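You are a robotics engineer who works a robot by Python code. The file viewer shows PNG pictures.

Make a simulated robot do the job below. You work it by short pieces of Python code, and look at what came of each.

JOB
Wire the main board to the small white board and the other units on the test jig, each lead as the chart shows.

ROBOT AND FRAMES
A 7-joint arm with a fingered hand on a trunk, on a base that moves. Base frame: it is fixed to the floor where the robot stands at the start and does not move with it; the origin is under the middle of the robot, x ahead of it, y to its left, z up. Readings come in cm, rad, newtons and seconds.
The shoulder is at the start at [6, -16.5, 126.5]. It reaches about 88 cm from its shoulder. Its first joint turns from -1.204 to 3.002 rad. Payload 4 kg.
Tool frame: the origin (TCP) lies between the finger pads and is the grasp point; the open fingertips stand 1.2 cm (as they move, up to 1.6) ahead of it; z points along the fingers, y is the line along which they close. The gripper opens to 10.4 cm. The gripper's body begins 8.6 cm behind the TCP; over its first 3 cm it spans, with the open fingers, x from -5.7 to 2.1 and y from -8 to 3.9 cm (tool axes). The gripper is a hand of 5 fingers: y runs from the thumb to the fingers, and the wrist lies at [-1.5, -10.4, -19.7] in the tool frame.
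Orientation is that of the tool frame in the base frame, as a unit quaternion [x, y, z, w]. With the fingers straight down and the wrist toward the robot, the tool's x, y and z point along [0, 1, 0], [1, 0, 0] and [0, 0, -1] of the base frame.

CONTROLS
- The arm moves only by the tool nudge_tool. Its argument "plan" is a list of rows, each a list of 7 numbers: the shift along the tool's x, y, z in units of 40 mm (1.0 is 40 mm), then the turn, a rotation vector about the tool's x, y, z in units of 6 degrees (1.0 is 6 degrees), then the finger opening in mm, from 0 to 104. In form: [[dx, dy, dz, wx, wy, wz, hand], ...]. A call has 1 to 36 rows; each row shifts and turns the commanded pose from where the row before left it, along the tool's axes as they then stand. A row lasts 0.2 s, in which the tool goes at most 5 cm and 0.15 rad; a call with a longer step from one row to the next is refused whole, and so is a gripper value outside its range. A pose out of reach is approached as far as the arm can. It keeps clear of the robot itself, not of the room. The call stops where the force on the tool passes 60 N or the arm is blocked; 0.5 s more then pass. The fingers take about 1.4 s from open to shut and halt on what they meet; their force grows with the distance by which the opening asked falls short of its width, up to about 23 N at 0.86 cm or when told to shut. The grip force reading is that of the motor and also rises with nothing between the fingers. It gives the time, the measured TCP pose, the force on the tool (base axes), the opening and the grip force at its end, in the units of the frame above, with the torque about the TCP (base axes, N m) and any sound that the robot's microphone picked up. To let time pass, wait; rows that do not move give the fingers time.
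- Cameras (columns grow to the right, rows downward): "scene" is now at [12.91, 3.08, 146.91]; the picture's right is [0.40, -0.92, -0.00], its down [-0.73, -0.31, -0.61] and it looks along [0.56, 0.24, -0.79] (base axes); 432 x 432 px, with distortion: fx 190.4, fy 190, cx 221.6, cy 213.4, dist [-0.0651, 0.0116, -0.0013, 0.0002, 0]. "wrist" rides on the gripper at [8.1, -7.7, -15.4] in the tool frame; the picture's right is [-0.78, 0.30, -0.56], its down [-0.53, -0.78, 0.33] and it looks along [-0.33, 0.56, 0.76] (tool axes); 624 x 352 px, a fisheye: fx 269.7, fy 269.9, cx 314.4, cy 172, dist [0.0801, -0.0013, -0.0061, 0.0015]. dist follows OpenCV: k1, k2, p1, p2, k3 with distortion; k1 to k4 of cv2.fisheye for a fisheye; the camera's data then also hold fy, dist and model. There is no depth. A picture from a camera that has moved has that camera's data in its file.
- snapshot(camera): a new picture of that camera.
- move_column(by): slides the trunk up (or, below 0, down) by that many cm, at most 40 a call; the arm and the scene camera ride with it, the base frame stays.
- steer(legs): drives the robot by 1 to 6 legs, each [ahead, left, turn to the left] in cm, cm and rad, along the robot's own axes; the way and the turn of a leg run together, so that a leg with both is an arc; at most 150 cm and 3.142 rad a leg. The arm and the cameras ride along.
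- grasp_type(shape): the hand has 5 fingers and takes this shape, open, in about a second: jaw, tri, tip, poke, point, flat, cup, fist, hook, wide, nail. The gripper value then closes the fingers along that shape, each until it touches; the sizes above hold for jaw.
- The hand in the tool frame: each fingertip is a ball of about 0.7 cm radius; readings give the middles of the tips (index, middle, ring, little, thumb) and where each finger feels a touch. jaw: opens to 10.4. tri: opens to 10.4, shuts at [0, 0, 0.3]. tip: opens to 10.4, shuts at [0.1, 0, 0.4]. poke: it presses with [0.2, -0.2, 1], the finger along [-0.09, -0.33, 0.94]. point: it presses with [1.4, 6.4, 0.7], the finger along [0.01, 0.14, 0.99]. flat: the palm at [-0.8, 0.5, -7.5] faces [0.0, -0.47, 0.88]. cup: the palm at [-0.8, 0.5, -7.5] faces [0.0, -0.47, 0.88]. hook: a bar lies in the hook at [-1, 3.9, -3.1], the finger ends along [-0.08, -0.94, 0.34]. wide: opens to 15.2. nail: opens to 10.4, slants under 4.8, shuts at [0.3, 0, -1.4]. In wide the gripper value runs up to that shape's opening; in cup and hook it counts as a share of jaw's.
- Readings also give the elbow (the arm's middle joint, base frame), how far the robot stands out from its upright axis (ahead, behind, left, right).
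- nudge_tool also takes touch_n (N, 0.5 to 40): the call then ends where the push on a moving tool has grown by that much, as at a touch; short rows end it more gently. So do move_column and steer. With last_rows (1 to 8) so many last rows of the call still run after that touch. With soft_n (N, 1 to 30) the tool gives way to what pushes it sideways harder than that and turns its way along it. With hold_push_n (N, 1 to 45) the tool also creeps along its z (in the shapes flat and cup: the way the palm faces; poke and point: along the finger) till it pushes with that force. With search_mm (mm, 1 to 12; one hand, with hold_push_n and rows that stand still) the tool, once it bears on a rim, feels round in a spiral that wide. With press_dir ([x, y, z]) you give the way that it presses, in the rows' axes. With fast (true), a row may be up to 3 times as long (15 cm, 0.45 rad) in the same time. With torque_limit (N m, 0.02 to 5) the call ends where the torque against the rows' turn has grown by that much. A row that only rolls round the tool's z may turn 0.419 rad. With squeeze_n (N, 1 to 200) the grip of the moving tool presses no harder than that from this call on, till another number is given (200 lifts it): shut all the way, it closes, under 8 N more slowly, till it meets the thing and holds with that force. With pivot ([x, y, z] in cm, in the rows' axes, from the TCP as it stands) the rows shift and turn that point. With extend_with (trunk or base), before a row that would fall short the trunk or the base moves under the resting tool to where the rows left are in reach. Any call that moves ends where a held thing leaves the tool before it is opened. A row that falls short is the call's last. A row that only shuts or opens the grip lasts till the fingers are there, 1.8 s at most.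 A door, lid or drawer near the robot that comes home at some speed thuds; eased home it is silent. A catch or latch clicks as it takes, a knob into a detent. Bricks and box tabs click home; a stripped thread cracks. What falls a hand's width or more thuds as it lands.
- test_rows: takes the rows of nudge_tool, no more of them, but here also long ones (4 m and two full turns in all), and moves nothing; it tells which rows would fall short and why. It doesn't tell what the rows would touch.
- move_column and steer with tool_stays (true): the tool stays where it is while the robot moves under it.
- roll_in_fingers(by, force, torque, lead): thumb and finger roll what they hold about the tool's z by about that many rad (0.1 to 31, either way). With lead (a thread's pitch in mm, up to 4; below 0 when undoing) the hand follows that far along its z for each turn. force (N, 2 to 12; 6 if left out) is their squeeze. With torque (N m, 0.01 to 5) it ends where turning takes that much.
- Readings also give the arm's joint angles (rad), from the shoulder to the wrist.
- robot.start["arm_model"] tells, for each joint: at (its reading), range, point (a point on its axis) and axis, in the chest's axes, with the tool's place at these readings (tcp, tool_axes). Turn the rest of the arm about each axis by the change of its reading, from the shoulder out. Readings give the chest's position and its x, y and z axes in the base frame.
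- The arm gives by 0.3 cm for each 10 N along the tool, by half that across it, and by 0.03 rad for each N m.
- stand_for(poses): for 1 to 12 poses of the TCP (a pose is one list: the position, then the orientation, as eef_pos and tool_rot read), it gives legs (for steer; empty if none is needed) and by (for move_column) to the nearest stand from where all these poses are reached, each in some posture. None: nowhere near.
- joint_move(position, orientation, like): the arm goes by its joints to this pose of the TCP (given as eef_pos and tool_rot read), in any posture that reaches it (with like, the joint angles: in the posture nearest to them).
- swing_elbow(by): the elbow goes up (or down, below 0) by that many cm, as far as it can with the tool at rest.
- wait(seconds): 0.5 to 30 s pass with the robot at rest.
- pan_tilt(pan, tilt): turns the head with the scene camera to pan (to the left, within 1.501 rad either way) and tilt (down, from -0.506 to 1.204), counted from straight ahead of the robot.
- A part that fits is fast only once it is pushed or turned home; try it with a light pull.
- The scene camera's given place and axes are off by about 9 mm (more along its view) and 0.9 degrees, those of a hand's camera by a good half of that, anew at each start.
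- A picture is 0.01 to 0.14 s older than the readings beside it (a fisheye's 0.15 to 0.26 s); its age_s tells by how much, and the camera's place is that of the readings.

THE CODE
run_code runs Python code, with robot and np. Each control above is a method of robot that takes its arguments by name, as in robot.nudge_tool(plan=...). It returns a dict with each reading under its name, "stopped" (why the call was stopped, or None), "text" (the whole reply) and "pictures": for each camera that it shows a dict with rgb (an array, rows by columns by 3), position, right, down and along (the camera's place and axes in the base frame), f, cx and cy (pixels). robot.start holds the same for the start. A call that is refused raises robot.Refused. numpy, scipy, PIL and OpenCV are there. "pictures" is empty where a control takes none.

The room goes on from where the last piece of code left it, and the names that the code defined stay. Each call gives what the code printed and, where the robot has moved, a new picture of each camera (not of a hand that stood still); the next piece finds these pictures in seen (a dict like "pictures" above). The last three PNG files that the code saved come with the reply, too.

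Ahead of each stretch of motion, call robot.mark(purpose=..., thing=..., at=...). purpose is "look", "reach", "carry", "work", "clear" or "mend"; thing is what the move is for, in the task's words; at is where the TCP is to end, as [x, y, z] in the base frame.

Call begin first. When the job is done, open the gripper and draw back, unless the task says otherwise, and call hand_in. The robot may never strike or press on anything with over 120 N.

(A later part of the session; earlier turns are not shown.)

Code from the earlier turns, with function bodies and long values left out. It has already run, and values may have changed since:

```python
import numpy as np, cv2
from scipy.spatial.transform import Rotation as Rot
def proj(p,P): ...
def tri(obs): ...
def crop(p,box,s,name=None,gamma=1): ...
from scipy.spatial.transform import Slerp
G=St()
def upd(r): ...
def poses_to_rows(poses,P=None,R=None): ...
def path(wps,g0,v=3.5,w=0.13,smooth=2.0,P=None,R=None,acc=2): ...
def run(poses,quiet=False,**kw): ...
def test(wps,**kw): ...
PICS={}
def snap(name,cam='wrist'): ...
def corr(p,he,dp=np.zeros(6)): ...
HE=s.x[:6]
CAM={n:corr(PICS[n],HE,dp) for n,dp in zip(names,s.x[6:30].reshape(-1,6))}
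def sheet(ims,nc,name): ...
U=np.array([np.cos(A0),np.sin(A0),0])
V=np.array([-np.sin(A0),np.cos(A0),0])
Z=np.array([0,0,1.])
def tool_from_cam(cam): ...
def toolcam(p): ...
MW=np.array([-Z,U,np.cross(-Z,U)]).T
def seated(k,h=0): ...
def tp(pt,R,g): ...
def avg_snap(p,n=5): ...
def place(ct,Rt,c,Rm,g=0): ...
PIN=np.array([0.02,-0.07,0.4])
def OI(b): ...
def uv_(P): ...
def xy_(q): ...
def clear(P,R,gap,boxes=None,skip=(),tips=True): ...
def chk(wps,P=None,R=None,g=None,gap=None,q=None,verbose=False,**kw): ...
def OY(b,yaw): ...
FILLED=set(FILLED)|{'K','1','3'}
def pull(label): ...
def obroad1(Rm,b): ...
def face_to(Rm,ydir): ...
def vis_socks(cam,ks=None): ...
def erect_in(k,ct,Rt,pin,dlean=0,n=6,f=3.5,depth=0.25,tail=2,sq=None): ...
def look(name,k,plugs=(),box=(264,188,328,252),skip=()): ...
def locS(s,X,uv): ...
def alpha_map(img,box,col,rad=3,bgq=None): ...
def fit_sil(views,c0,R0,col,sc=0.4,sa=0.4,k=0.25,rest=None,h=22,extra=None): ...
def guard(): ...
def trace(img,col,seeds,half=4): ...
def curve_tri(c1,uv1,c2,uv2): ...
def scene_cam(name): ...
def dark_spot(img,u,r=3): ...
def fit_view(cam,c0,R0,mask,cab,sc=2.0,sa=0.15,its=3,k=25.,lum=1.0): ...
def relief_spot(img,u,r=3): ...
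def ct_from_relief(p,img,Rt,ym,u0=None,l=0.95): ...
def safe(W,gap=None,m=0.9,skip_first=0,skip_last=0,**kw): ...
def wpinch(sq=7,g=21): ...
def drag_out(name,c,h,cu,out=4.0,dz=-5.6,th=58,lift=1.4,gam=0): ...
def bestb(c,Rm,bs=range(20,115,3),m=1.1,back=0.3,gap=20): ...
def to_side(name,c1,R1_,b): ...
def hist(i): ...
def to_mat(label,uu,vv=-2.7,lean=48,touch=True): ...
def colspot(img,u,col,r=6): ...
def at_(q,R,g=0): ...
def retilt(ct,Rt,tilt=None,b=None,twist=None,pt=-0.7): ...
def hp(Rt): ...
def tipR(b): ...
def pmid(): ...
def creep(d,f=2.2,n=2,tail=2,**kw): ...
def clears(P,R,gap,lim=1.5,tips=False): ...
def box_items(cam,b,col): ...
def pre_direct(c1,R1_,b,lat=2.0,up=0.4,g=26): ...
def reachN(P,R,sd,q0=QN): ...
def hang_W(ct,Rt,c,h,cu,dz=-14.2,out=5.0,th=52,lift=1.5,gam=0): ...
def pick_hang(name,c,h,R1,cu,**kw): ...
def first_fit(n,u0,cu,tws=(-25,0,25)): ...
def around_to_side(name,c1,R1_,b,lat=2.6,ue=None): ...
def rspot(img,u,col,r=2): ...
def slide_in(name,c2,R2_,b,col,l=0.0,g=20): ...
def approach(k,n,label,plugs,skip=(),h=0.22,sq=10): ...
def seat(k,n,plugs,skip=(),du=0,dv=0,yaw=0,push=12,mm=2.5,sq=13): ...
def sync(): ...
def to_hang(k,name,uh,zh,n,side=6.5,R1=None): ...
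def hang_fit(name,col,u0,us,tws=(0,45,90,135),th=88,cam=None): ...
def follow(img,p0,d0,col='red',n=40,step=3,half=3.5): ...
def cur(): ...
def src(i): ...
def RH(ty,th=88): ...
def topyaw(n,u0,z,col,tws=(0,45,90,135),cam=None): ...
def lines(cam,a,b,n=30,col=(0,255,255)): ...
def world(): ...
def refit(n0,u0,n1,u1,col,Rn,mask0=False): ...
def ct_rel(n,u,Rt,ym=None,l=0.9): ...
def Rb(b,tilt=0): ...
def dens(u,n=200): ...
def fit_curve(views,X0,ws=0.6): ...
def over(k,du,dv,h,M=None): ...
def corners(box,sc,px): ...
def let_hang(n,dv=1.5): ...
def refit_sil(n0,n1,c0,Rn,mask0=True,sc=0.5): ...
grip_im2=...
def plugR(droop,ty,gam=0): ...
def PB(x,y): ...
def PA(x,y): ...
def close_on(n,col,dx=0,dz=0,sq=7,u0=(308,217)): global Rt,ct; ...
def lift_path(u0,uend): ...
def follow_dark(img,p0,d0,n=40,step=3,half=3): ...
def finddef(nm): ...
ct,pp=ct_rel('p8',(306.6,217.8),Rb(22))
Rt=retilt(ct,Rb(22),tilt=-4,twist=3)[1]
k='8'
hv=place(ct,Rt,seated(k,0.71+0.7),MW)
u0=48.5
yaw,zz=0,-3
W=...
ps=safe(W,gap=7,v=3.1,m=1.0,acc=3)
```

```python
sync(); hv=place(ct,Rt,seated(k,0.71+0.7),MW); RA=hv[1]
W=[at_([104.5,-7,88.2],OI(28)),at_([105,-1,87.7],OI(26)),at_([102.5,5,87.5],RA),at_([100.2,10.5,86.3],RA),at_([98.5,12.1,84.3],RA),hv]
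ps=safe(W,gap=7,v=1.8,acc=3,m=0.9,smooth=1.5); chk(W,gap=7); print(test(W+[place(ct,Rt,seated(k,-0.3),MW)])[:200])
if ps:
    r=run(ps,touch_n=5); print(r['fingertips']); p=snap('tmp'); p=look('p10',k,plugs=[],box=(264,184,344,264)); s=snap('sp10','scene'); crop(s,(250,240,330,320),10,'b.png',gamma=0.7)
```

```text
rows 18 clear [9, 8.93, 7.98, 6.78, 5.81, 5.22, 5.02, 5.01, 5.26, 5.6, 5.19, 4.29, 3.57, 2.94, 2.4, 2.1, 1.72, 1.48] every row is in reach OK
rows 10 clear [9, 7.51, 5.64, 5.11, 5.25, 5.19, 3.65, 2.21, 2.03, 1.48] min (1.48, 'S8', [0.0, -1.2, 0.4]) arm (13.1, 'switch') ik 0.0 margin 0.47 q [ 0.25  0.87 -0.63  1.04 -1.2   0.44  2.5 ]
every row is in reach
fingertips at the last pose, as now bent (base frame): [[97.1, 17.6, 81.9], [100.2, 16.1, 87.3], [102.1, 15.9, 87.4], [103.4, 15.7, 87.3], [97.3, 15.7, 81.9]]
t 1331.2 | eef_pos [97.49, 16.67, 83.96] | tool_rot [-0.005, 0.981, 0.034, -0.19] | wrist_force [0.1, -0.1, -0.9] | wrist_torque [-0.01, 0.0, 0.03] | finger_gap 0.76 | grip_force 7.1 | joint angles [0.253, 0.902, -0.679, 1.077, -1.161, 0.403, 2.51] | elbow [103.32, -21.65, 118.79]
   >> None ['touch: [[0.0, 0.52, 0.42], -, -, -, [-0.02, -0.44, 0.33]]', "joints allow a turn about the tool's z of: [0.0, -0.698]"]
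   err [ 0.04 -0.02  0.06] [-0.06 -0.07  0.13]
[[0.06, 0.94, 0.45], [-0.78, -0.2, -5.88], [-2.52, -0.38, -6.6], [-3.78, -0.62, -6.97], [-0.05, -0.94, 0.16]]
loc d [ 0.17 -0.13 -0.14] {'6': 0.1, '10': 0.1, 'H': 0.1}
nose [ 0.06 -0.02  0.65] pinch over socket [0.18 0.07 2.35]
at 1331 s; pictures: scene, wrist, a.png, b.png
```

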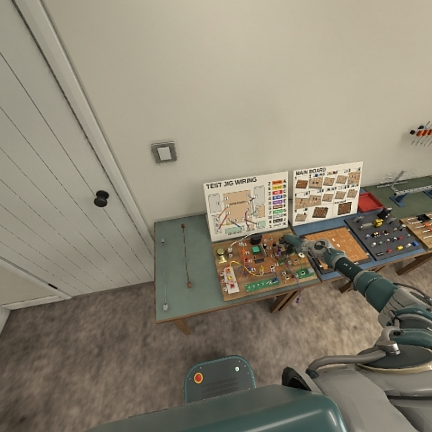

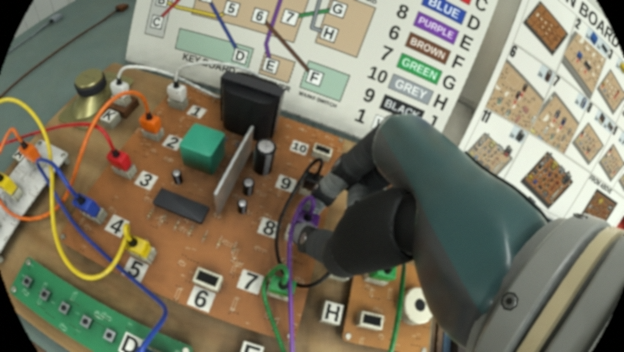

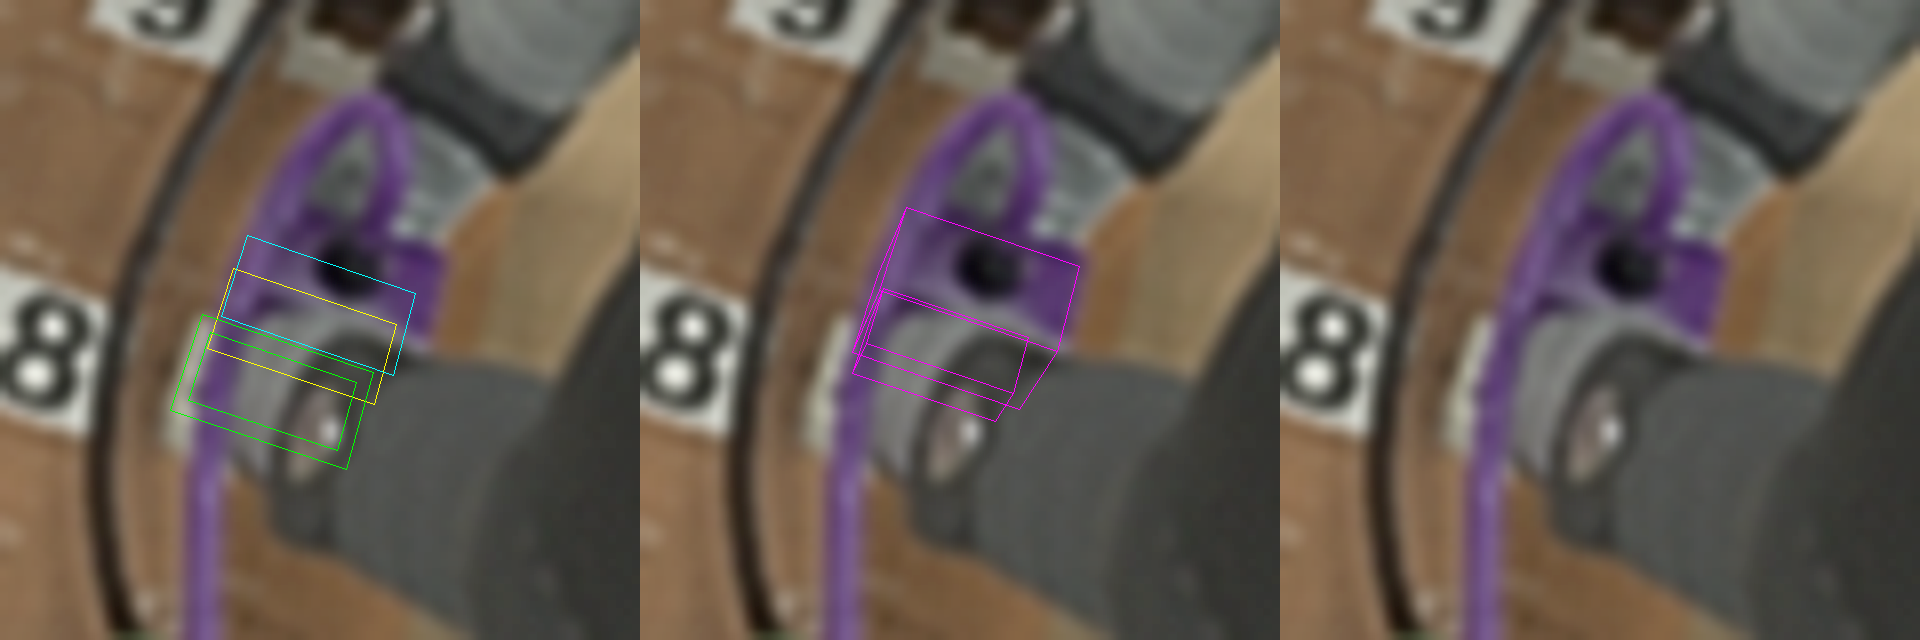

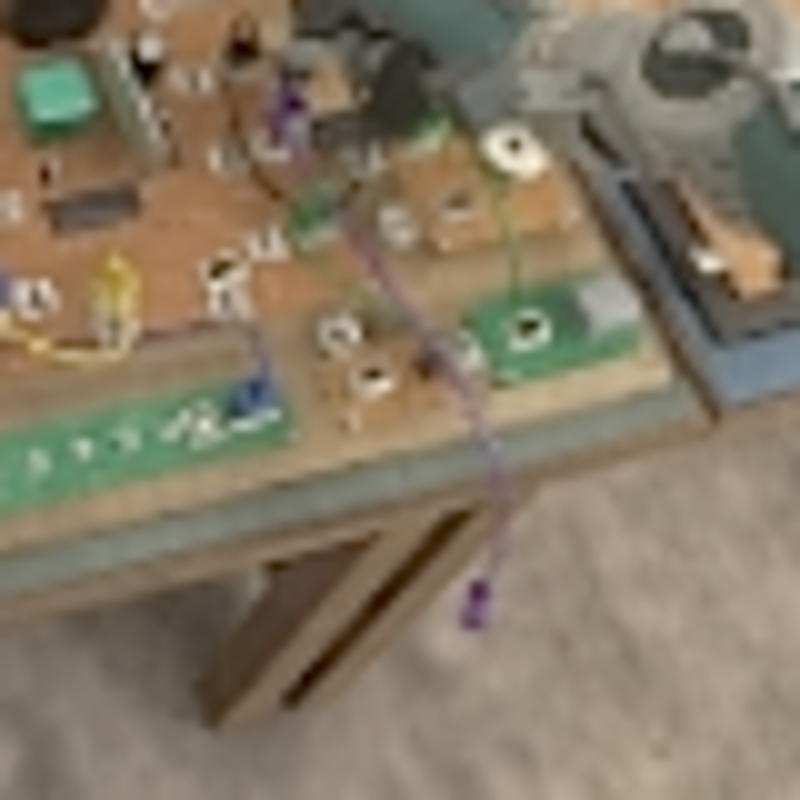

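```python
ctn,pp=ct_rel('p10',(307.2,217.0),Rt); print(ct,ctn,pp,hp(tipR(22))); ct=(ct+2*ctn)/3
G.P,G.R=tool_from_cam(CAM['p10']); p=approach(k,'p11',"purple lead, plug into socket 8",[],h=0.22)
```

```text
[-0.01 -0.08  0.7 ] [-0.1   0.    0.84] [-0.54  0.1   0.04] b 22.0 tilt -6.2 twist 5.4
t 1332.0 | eef_pos [97.23, 16.61, 83.43] | tool_rot [-0.004, 0.981, 0.033, -0.191] | wrist_force [-0.2, 0.1, 0.7] | wrist_torque [0.0, -0.02, 0.0] | finger_gap 0.63 | grip_force 10.0 | joint angles [0.251, 0.89, -0.675, 1.066, -1.157, 0.403, 2.496] | elbow [103.05, -21.45, 118.73]
   >> None ['touch: [[0.08, 0.46, 0.45], -, -, -, [-0.01, -0.39, 0.29]]', "joints allow a turn about the tool's z of: [0.0, -0.698]"]
   err [-0.19 -0.01 -0.1 ] [-0.2   0.05  0.04]
[[0.06, 0.94, 0.45], [-0.78, -0.2, -5.88], [-2.52, -0.38, -6.6], [-3.78, -0.62, -6.97], [0.03, -0.93, 0.21]]
loc d [0.15 0.13 0.07] {'6': 0.1, '10': 0.1, 'H': 0.1}
nose [-0.03 -0.01  0.34] pinch over socket [0.03 0.02 2.17]
at 1332 s; pictures: scene, wrist, a.png
```

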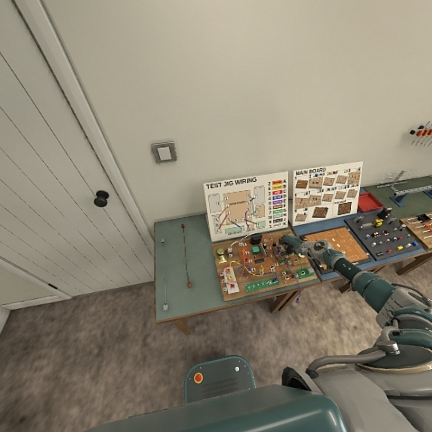

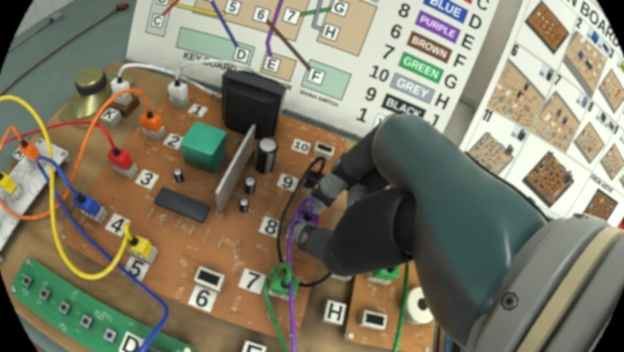

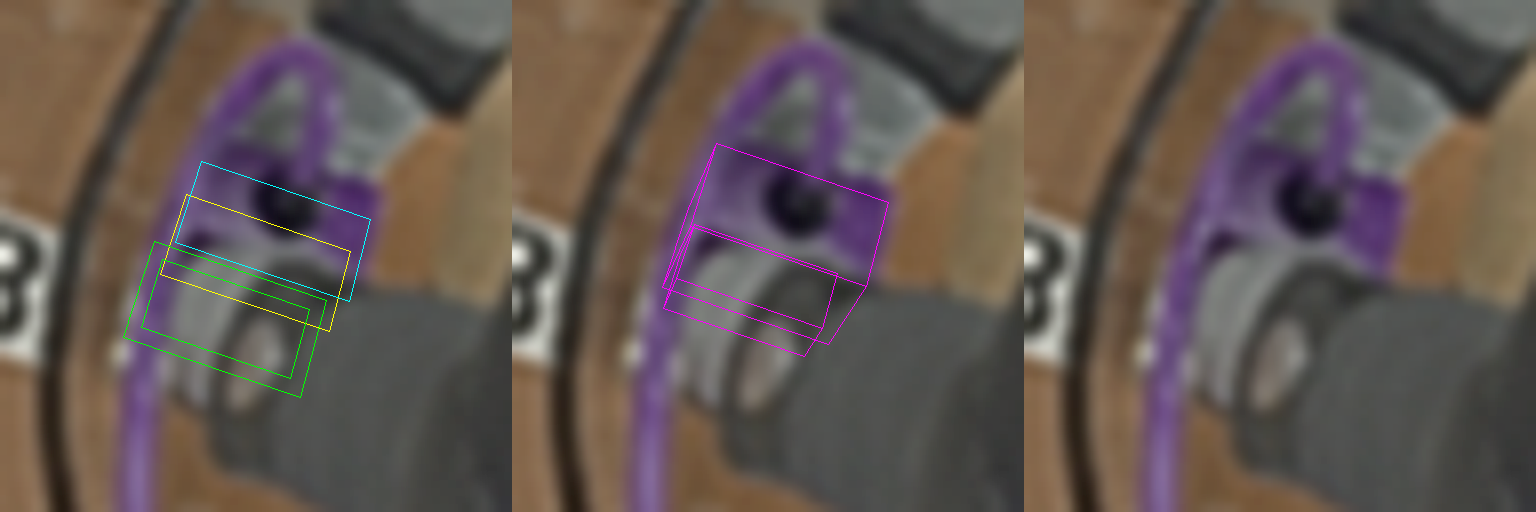

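```python
ok=seat(k,'p12',[],du=-0.02,dv=0.0,yaw=0); print(ok)
```

```text
down [97.36, 16.72, 83.05] [-0.3, -0.1, 1.1] True
t 1338.9 | eef_pos [97.33, 16.62, 82.32] | tool_rot [-0.005, 0.981, 0.035, -0.192] | wrist_force [-0.6, 0.9, 2.7] | wrist_torque [-0.02, 0.0, 0.01] | finger_gap 0.61 | grip_force 13.2 | joint angles [0.251, 0.848, -0.648, 1.005, -1.126, 0.422, 2.416] | elbow [102.22, -21.35, 117.86]
   >> stopped in row 6: it sank and bears again, or is held from two sides; the commanded pose is now the measured one ['mean force: [0.82, -0.59, 6.17]', 'touch: [[0.07, 0.51, 0.29], -, -, -, [0.0, -0.45, 0.35]]', "joints allow a turn about the tool's z of: [0.0, -0.524]", 'the tool went since the first touch: [0.08, -0.1, -0.68]', 'heard: snap', 'stopped in row 6: it sank and bears again, or is held from two sides; the commanded pose is now the measured one']
[[0.06, 0.94, 0.45], [-0.78, -0.2, -5.88], [-2.52, -0.38, -6.6], [-3.78, -0.62, -6.97], [0.03, -0.93, 0.21]]
loc d [ 0.19 -0.01 -0.01] {'6': 0.1, '10': 0.1, 'H': 0.1}
nose [-0.03 -0.02 -1.06] pinch over socket [ 0.06 -0.01  0.81]
True
at 1339 s; pictures: scene, wrist, a.png
```

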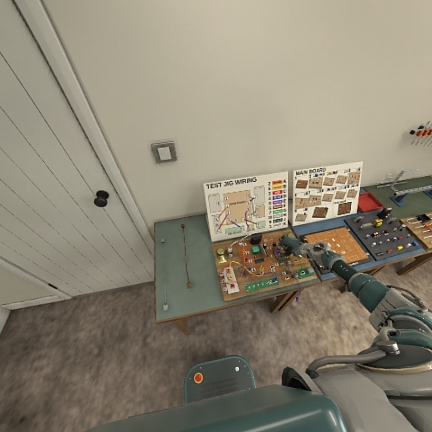

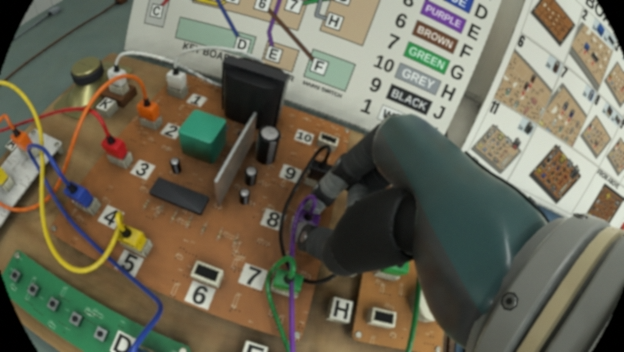

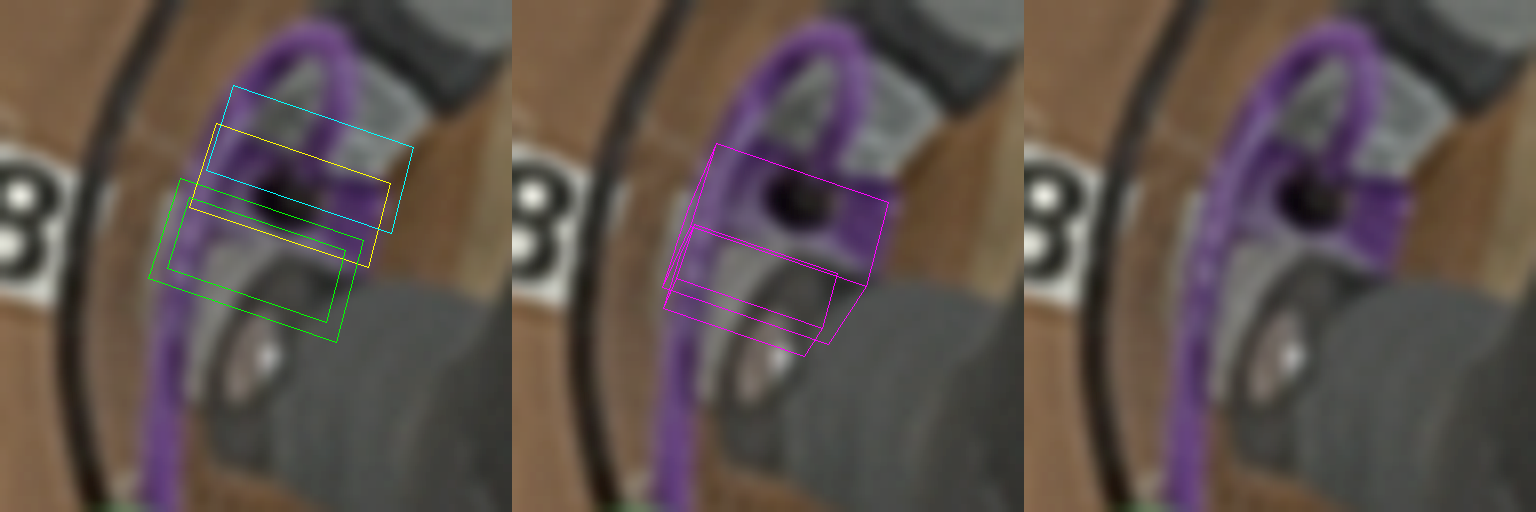

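```python
FILLED.add(k); sync(); r=pull('purple lead, plug in socket 8')
held=r['wrist_force'][2]<-2; sync(); q=uv_(G.P); R1=OY(25,-88); sl=Slerp([0,1],Rot.concatenate([G.R,R1]))
W=[(G.P+1.7*Z+1.1*U,sl(0.0),15),(xy_([q[0]+3.5,q[1]-0.3,88]),sl(0.08),18),(xy_([104.5,2,90]),sl(0.5),24),(xy_([104.5,-10,86]),sl(0.92),26),(xy_([103.5,-11.8,76]),R1,26)]
G.g=14; ps=safe(W,m=1.0,skip_first=3,smooth=2); chk(W); 
gp=tp(xy_([102.7,-7,69]),obroad1(face_to(RH(72,89),V+2*U),22),20); print(test(W+[gp])[:200]); G.g=0
if ps and held:
    robot.mark(purpose="clear",thing="purple lead, plug in socket 8",at=W[1][0].tolist())
    r=run([(G.P,G.R,14)],quiet=True)
    robot.mark(purpose="reach",thing="purple lead, free plug",at=xy_([102.7,-7,69.5]).tolist())
    r=run(ps,touch_n=6); sync()
    p=snap('tmp'); p=snap('p13'); s=snap('sp13','scene'); sheet([crop(p,(180,120,380,320),4,gamma=0.7),crop(s,(260,255,340,335),10,gamma=0.7)],2,'a.png')
```

```text
t 1340.0 | eef_pos [97.22, 16.54, 82.4] | tool_rot [-0.004, 0.981, 0.035, -0.191] | wrist_force [0.0, 0.8, -5.0] | wrist_torque [-0.02, -0.01, 0.03] | finger_gap 0.63 | grip_force 13.5 | joint angles [0.248, 0.86, -0.658, 1.025, -1.131, 0.412, 2.435] | elbow [102.19, -21.53, 117.91]
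   >> None ['touch: [[0.12, 0.49, 0.3], -, -, -, [0.01, -0.51, 0.27]]', "joints allow a turn about the tool's z of: [0.0, -0.698]"]
rows 17 clear [0.08, 1.3, 3.57, 4.66, 4.91, 5.78, 6.72, 6.29, 5.7, 4.92, 5.07, 6.35, 7.49, 6.51, 5.94, 6.39, 6.56] every row is in reach OK
rows 17 clear [0.08, 1.3, 3.57, 4.66, 4.91, 5.78, 6.72, 6.29, 5.7, 4.92, 5.07, 6.35, 7.49, 6.51, 5.94, 6.39, 6.56] min (0.08, 'S8', [0.0, -1.5, 0.4]) arm (12.2, 'switch') ik 0.0 margin 0.05 q [-0.29  0.93 -0.78  1.51 -0.37 -1.    2.95]
every row is in reach
fingertips at the last pose, as now bent (base frame): [[103.9, -2.2, 69.2], [101.9, -5.0, 74.6], [101.2, -6.7, 74.7], [100.7, -7.9, 74.6], [102.1, -1.9, 69.3]]
t 1357.7 | eef_pos [104.11, -6.84, 76.11] | tool_rot [0.661, 0.719, 0.146, -0.158] | wrist_force [-0.4, -0.1, 0.6] | wrist_torque [0.01, 0.03, -0.01] | finger_gap 2.43 | grip_force 0.2 | joint angles [-0.286, 0.949, -0.782, 1.517, -0.367, -0.995, 2.951] | elbow [104.57, -33.35, 119.53]
   >> None ["joints allow a turn about the tool's z of: [3.665, -0.873]"]
   err [0.17 0.08 0.11] [-0.15 -0.07  0.11]
at 1358 s; pictures: scene, wrist, a.png
```

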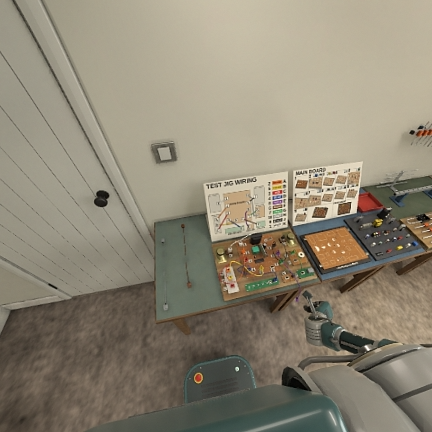

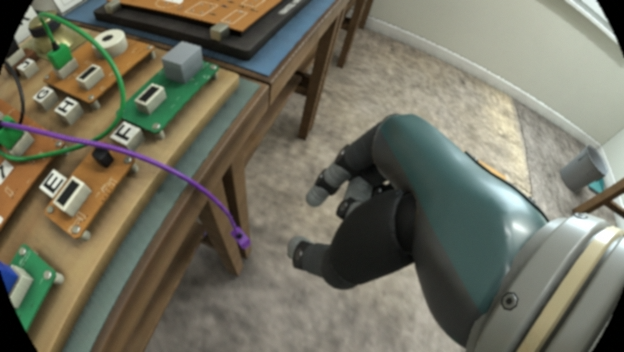

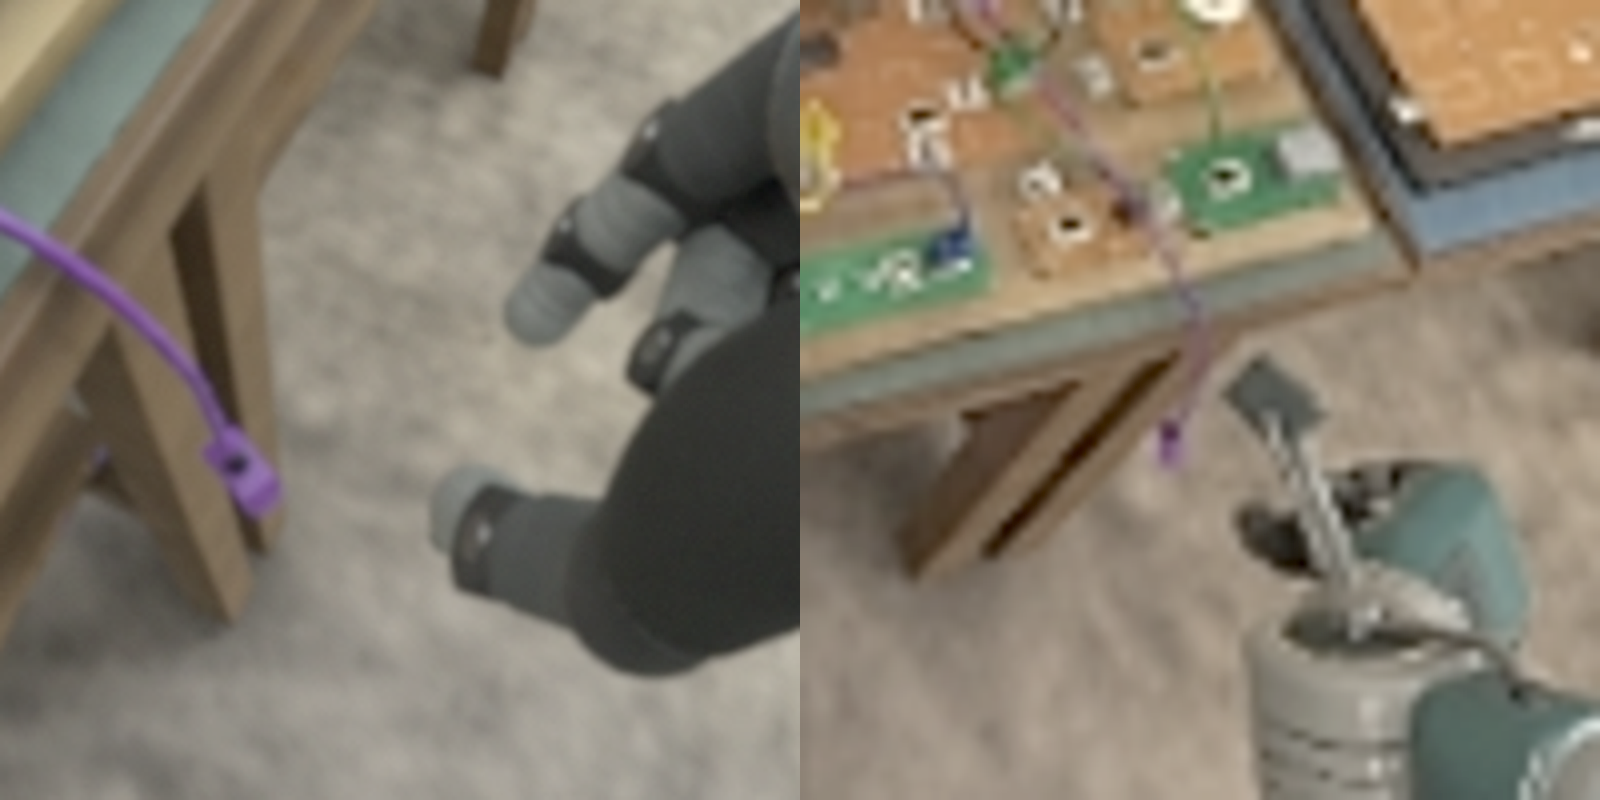

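```python
res=hang_fit('p13','purple',(241,238),(297,299.5),tws=(50,70,90,110))
```

```text
scene shift [-0.2 -0.6]
tri [102.02  -7.16  70.27] [array([0.2, 0.1]), array([-0., -0.])]
50 [101.95  -7.22  70.62] droop 87 gam -26 t-yaw 51 t_z 0.05 6.68
70 [102.    -7.14  70.38] droop 77 gam -23 t-yaw 74 t_z 0.15 5.08
90 [101.42  -7.73  69.89] droop 54 gam 54 t-yaw 58 t_z -0.26 6.34
110 [101.87  -7.25  70.33] droop 77 gam -125 t-yaw 66 t_z 0.12 7.42
at 1358 s; pictures: a.png
```

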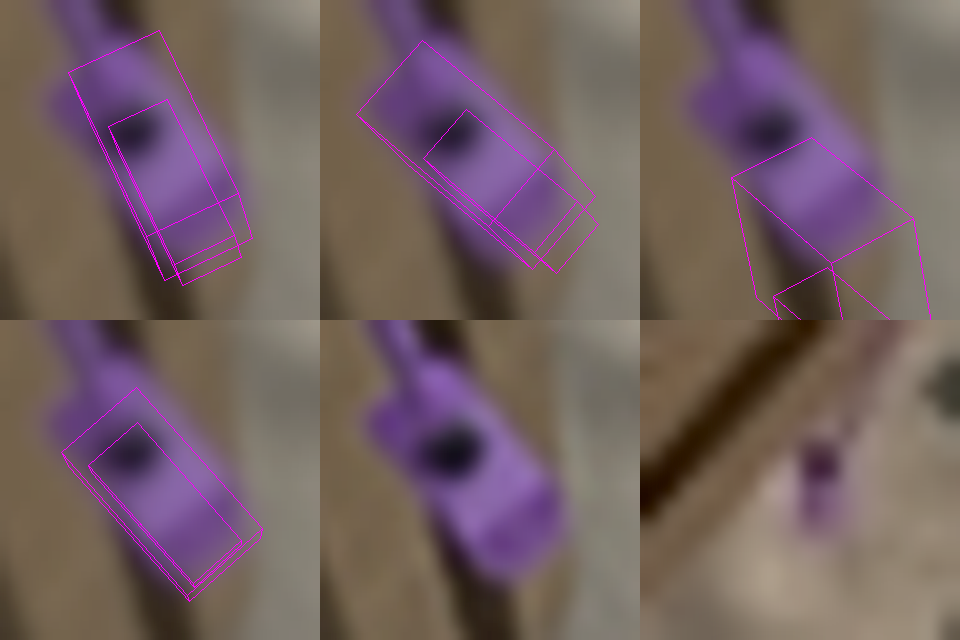

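```python
cg=xy_([102.2,-7.0,69.6]); Rn=face_to(RH(72,88),V+2*U); pre,Rg,wv=pre_direct(cg,Rn,23,lat=2.7,up=0.3); print(uv_(pre[0]),clear(*pre),uv_(wv)); sync(); G.g=26
W=[pre]; ps=safe(W,m=1.2,v=1.8,smooth=1.5); chk(W)
if ps:
    r=run(ps,touch_n=5); p=snap('tmp'); p=snap('p14'); crop(p,(230,150,390,290),5,'b.png',gamma=0.7); print(proj(corr(p,HE),cg+0.9*Z)[0])
```

```text
[101.36  -9.75  70.26] (4.33, 'slab', [0.2, -3.5, -4.8]) [-0.31 -0.95  0.  ]
rows 6 clear [6.37, 5.88, 5.53, 5.08, 4.54, 4.33] every row is in reach OK
rows 5 clear [6.31, 5.72, 5.21, 4.62, 4.33] min (4.33, 'slab', [0.2, -3.5, -4.8]) arm (9.0, 'slab') ik 0.0 margin 0.07 q [-0.09  0.63 -0.75  1.2  -0.25 -1.17  2.92]
t 1360.8 | eef_pos [101.63, -5.06, 70.12] | tool_rot [0.776, 0.598, 0.167, -0.109] | wrist_force [-0.1, 0.1, 0.5] | wrist_torque [-0.01, 0.01, -0.02] | finger_gap 2.43 | grip_force 0.0 | joint angles [-0.194, 0.527, -0.487, 1.215, -0.398, -1.124, 2.775] | elbow [93.86, -32.7, 110.41]
   >> None ["joints allow a turn about the tool's z of: [3.491, -4.014]"]
   err [-0.07 -0.08 -0.14] [0.02 0.25 0.19]
[271.18 201.58]
at 1361 s; pictures: scene, wrist, b.png
```

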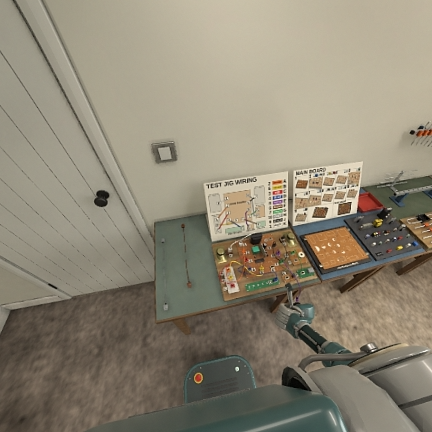

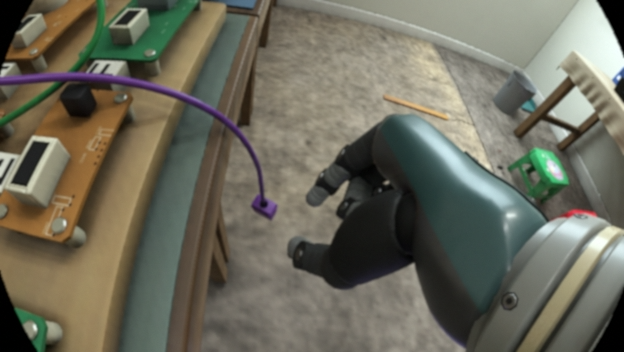

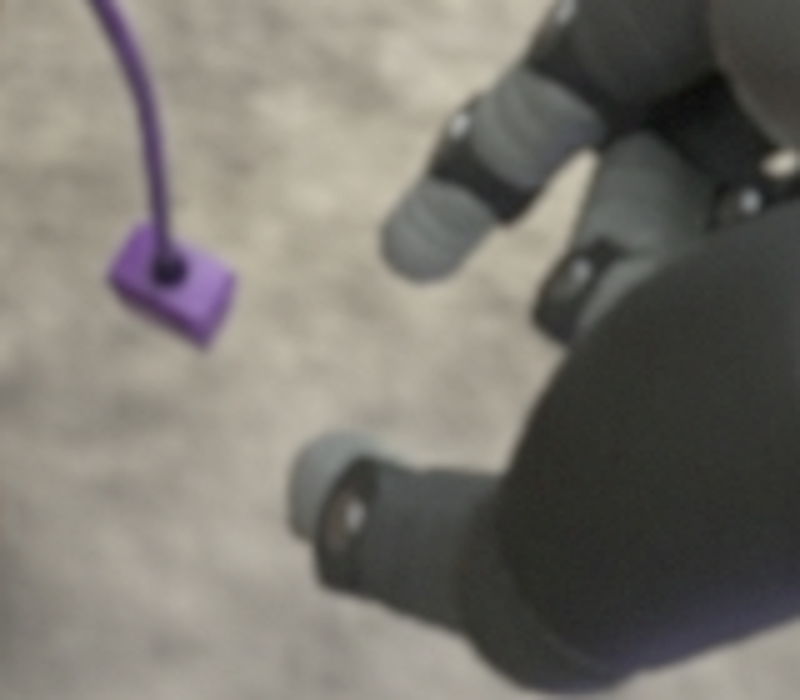

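```python
c2,R2_,c3,R3=refit('p13',(238.8,235.8),'p14',(263.6,203.8),'purple',face_to(RH(62,82),V+2*U))
cg=(c2+c3)/2; Rtrue=R2_.copy()
for ty in (66,72,78):
    for b in (16,19,22):
        Rg=obroad1(face_to(RH(ty,88),V+2*U),b); print(ty,b,hp(Rg.inv().as_matrix()@Rtrue),clear(*tp(cg,Rg,20)))
```

```text
[238.31 235.82] [262.82 204.02] [102.53  -6.59  68.49] [array([-0.3, -1. ]), array([0.8, 1.1])]
[102.52  -6.57  68.84] droop 79 gam -54 t-yaw 62 t_z -0.19 6.805152570999853
single [102.53  -6.56  68.85] droop 81 gam -44 t-yaw 61 t_z -0.15 6.113119940534388
66 16 b 18.4 tilt 8.9 twist -4.1 (0.58, 'slab', [0.2, -3.4, -5.6])
66 19 b 21.4 tilt 8.9 twist -4.1 (0.87, 'slab', [0.2, -3.4, -5.6])
66 22 b 24.4 tilt 8.9 twist -4.1 (1.16, 'slab', [0.2, -3.4, -4.8])
72 16 b 19.5 tilt 8.6 twist -10.1 (0.98, 'slab', [0.2, -3.4, -5.6])
72 19 b 22.5 tilt 8.6 twist -10.1 (1.27, 'slab', [0.2, -3.4, -4.8])
72 22 b 25.5 tilt 8.6 twist -10.1 (1.53, 'slab', [0.2, -3.4, -4.8])
78 16 b 20.6 tilt 8.2 twist -16.1 (1.38, 'slab', [0.2, -3.4, -4.8])
78 19 b 23.6 tilt 8.2 twist -16.1 (1.64, 'slab', [0.2, -3.4, -4.8])
78 22 b 26.6 tilt 8.2 twist -16.1 (1.91, 'slab', [0.2, -3.4, -4.8])
at 1361 s; pictures: a.png
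```

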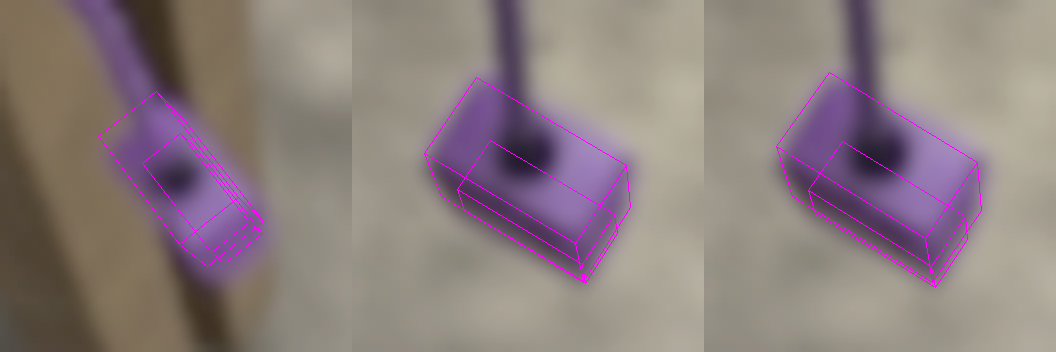

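```python
cg=xy_([102.53,-6.58,68.75]); Rtrue=R3.copy(); Rg=obroad1(face_to(RH(73,88),V+2*U),22); wv=Rtrue[:,1]*np.sign(Rtrue[:,1]@-Rg.apply([1.,0,0])); tgt=cg-0.15*Rtrue[:,0]
W=[tp(tgt+2.2*wv+0.3*Z,Rg,25),tp(tgt+1.2*wv,Rg,23),tp(tgt,Rg,21)]; ps=safe(W,m=1.2,v=1.2,smooth=1); chk(W)
if ps:
    r=run(ps,touch_n=3); p=snap('tmp'); p=snap('p15'); ct=Rg.inv().apply(cg-W[-1][0]); Rt=Rg.inv().as_matrix()@Rtrue; print(ct,hp(Rt))
    u=rspot(avg_snap(p,3),proj(toolcam(p),ct-0.9*Rt[:,0])[0],'purple',4); print(u,ct_rel('p15',u,Rt)); grip_im2(p,ct,Rt,0.7)
    cm=corr(p,HE); X,e=tri([(corr(PICS['p13'],HE),(238.31,235.82)),(CAM['p14'],(262.82,204.02)),(cm,u)]); c_=X+0.9*Rtrue[:,0]; Pm=np.array(G.r['eef_pos']); Rm_=Rot.from_quat(G.r['tool_rot']); ct_=Rm_.inv().apply(c_-Pm); print(uv_(c_),ct_,Rt.T@(PIN-ct_),e)
```

```text
rows 5 clear [4.16, 3.39, 2.49, 1.8, 1.57] every row is in reach OK
rows 4 clear [4.03, 2.94, 1.92, 1.57] min (1.57, 'slab', [0.2, -3.5, -4.8]) arm (6.2, 'slab') ik 0.0 margin 0.24 q [-0.08  0.5  -0.5   1.08 -0.37 -1.07  2.72]
t 1363.2 | eef_pos [102.61, -1.88, 69.33] | tool_rot [0.773, 0.603, 0.166, -0.104] | wrist_force [0.0, -0.7, -1.1] | wrist_torque [0.0, 0.0, 0.01] | finger_gap 2.08 | grip_force 0.1 | joint angles [-0.094, 0.499, -0.487, 1.089, -0.389, -1.075, 2.726] | elbow [92.89, -30.03, 109.49]
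   >> None ["joints allow a turn about the tool's z of: [3.316, -4.014]"]
   err [-0.11  0.04  0.07] [ 0.41 -0.37 -0.21]
[-0.05 -0.05  0.53] b 26.5 tilt 6.1 twist -12.2
[308.75 219.34] (array([-0.23, -0.04,  0.59]), array([-0.29, -0.06, -0.02]))
[102.47  -6.67  68.74] [-0.19  0.02  0.57] [-0.25 -0.09  0.09] [array([-0.5, -1.1]), array([1.4, 0.4]), array([-0.4,  0.9])]
at 1363 s; pictures: scene, wrist, a.png
```

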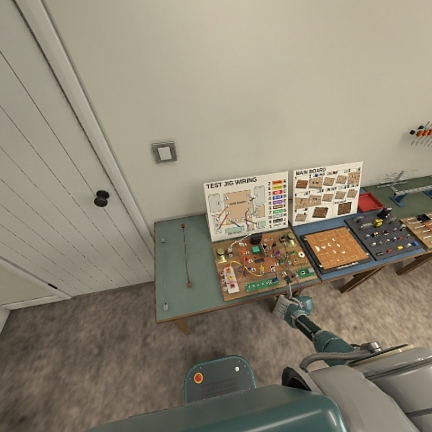

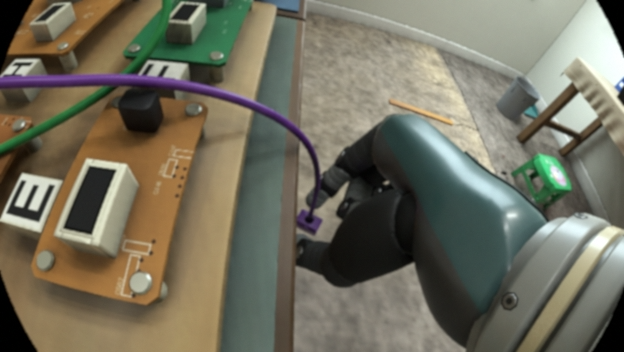

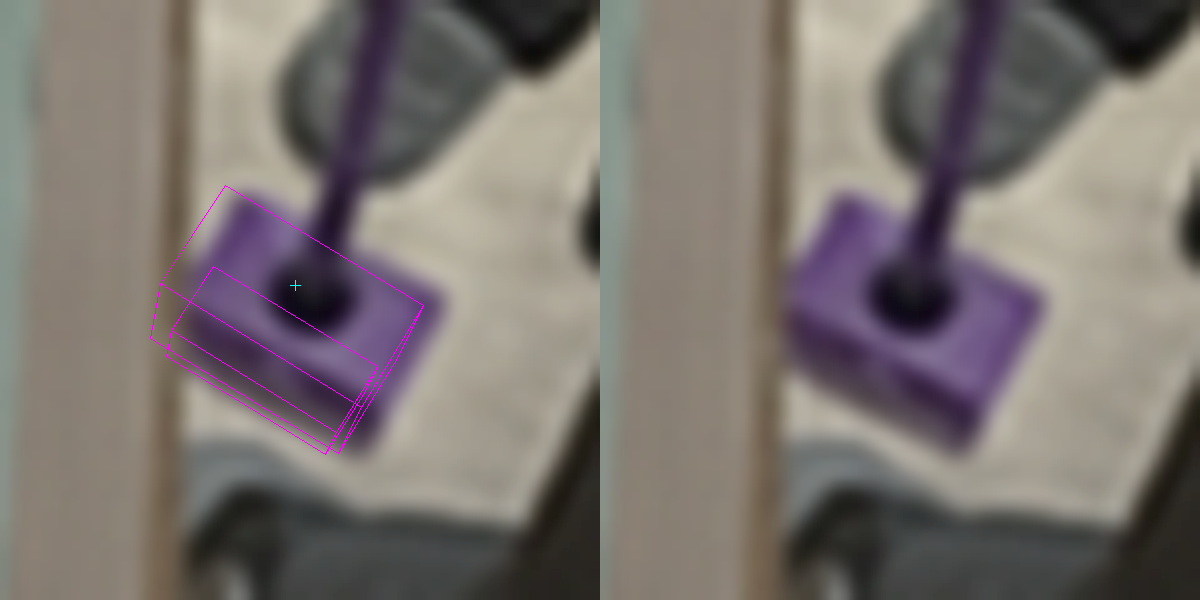

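```python
Rt=Rb(26.5); close_on('p16','purple',dx=-0.12,dz=0.0)
```

```text
t 1364.8 | eef_pos [102.64, -2.04, 69.39] | tool_rot [0.773, 0.603, 0.166, -0.104] | wrist_force [0.1, -0.4, -0.2] | wrist_torque [-0.01, 0.01, 0.01] | finger_gap 0.34 | grip_force 7.4 | joint angles [-0.098, 0.499, -0.487, 1.093, -0.391, -1.077, 2.73] | elbow [93.04, -29.87, 109.3]
   >> None ['touch: [[0.1, 0.16, 0.39], -, -, -, [-0.06, -0.73, 0.33]]', "joints allow a turn about the tool's z of: [3.316, -4.014]"]
[[0.17, 0.75, 0.47], [-0.87, -0.27, -5.35], [-2.54, -0.69, -5.92], [-3.6, -0.81, -6.56], [0.07, -1.26, 0.29]]
[304.37 220.09] ct [-0.04 -0.25  0.8 ] pin in plug [-0.45  0.05  0.  ] b 26.5 tilt -2.1 twist 6.5
at 1365 s; pictures: scene, wrist, a.png
```

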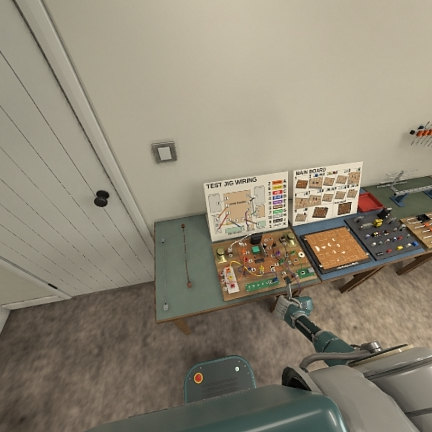

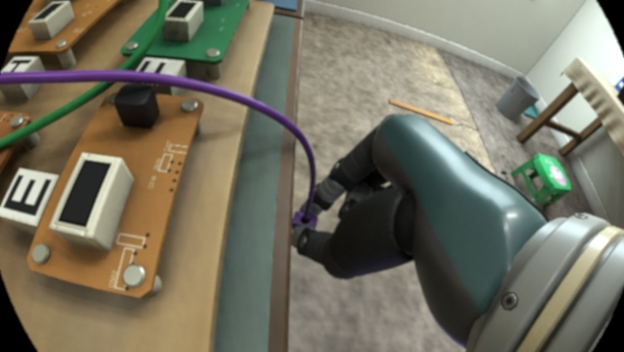

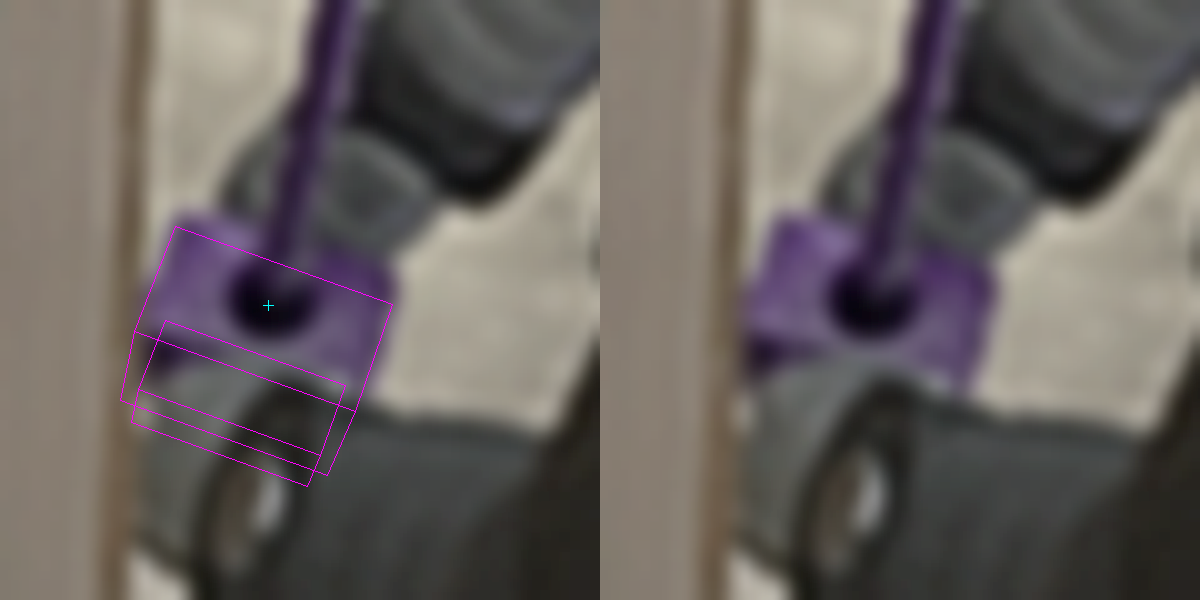

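```python
ct,pp=ct_rel('p16',(305.0,219.1),Rb(26.5)); print(ct,pp)
Rt=retilt(ct,Rb(26.5),tilt=-2,twist=3)[1]; k='E'; sync()
hv=place(ct,Rt,seated(k,0.71+0.7),MW); RA=hv[1]; print(clears(*place(ct,Rt,seated(k),MW),lim=2))
W=[at_([102.6,-9,69.5],G.R),at_([100.5,-11,79],OY(25,-85)),at_([96.5,-11,86.5],OY(27,-40)),at_([98,-6,86.8],OY(27,-8)),at_([98.6,-2,86],RA)]
ps=safe(W,gap=7,v=2.4,acc=3,m=0.8,smooth=2); chk(W,gap=7,v=2.6); print(test(W+[hv,place(ct,Rt,seated(k,-0.3),MW)])[:150])
if ps:
    robot.mark(purpose="carry",thing="purple lead, free plug, to socket E",at=place(ct,Rt,seated(k,1.4),MW)[0].tolist())
    r=run(ps,touch_n=6,squeeze_n=8); print(r['fingertips']); p=snap('tmp'); p=snap('p17'); s=snap('sp17','scene'); sheet([crop(p,(190,110,390,310),4,gamma=0.7),crop(s,(255,235,335,315),10,gamma=0.7)],2,'a.png')
```

```text
[ 0.03 -0.25  0.62] [-0.25  0.03  0.  ]
{'recv2': (1.29, [0.0, -1.8, -1.2]), 'SE': (1.53, [0.0, -1.8, -1.2])}
rows 21 clear [2.02, 2.99, 4.11, 4.86, 5.04, 5.58, 5.91, 6.23, 6.57, 7.09, 7.75, 8.54, 9, 9, 8.21, 7.32, 6.48, 5.41, 4.49, 4.09, 4.01] every row is in reach OK
rows 19 clear [2.24, 3.53, 4.74, 4.96, 5.55, 5.91, 6.25, 6.61, 7.16, 7.87, 8.69, 9, 8.88, 7.97, 7.08, 6.15, 4.95, 4.16, 4.01] min (2.24, 'slab', [0.2, -3.3, -4.8]) arm (6.8, 'slab') ik 0.0 margin 0.05 q [-0.4   0.96 -0.11  1.43 -1.16  0.49  2.47]
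every row is in reach
fingertips at the last pose, as now bent (base frame): [[97.2, 5.9, 81.7], [100.6, 4.6, 86.3], [102.4, 4.3, 86.2], [103.6, 4.2, 
t 1377.0 | eef_pos [98.91, 2.96, 86.46] | tool_rot [-0.002, 0.973, 0.017, -0.231] | wrist_force [-0.3, 0.0, 0.5] | wrist_torque [-0.01, 0.03, -0.02] | finger_gap 0.47 | grip_force 7.9 | joint angles [-0.38, 1.04, -0.209, 1.429, -0.991, 0.421, 2.384] | elbow [106.93, -33.64, 122.77]
   >> None ['touch: [[0.19, 0.36, 0.45], -, -, -, [0.03, -0.64, 0.31]]', "joints allow a turn about the tool's z of: [0.175, -1.745]"]
   err [ 0.02  0.09 -0.09] [-0.05  0.21  0.09]
[[0.19, 0.68, 0.4], [-0.85, -0.23, -5.8], [-2.43, -0.49, -6.46], [-3.73, -0.55, -7.03], [0.11, -1.15, 0.3]]
at 1377 s; pictures: scene, wrist, a.png
```

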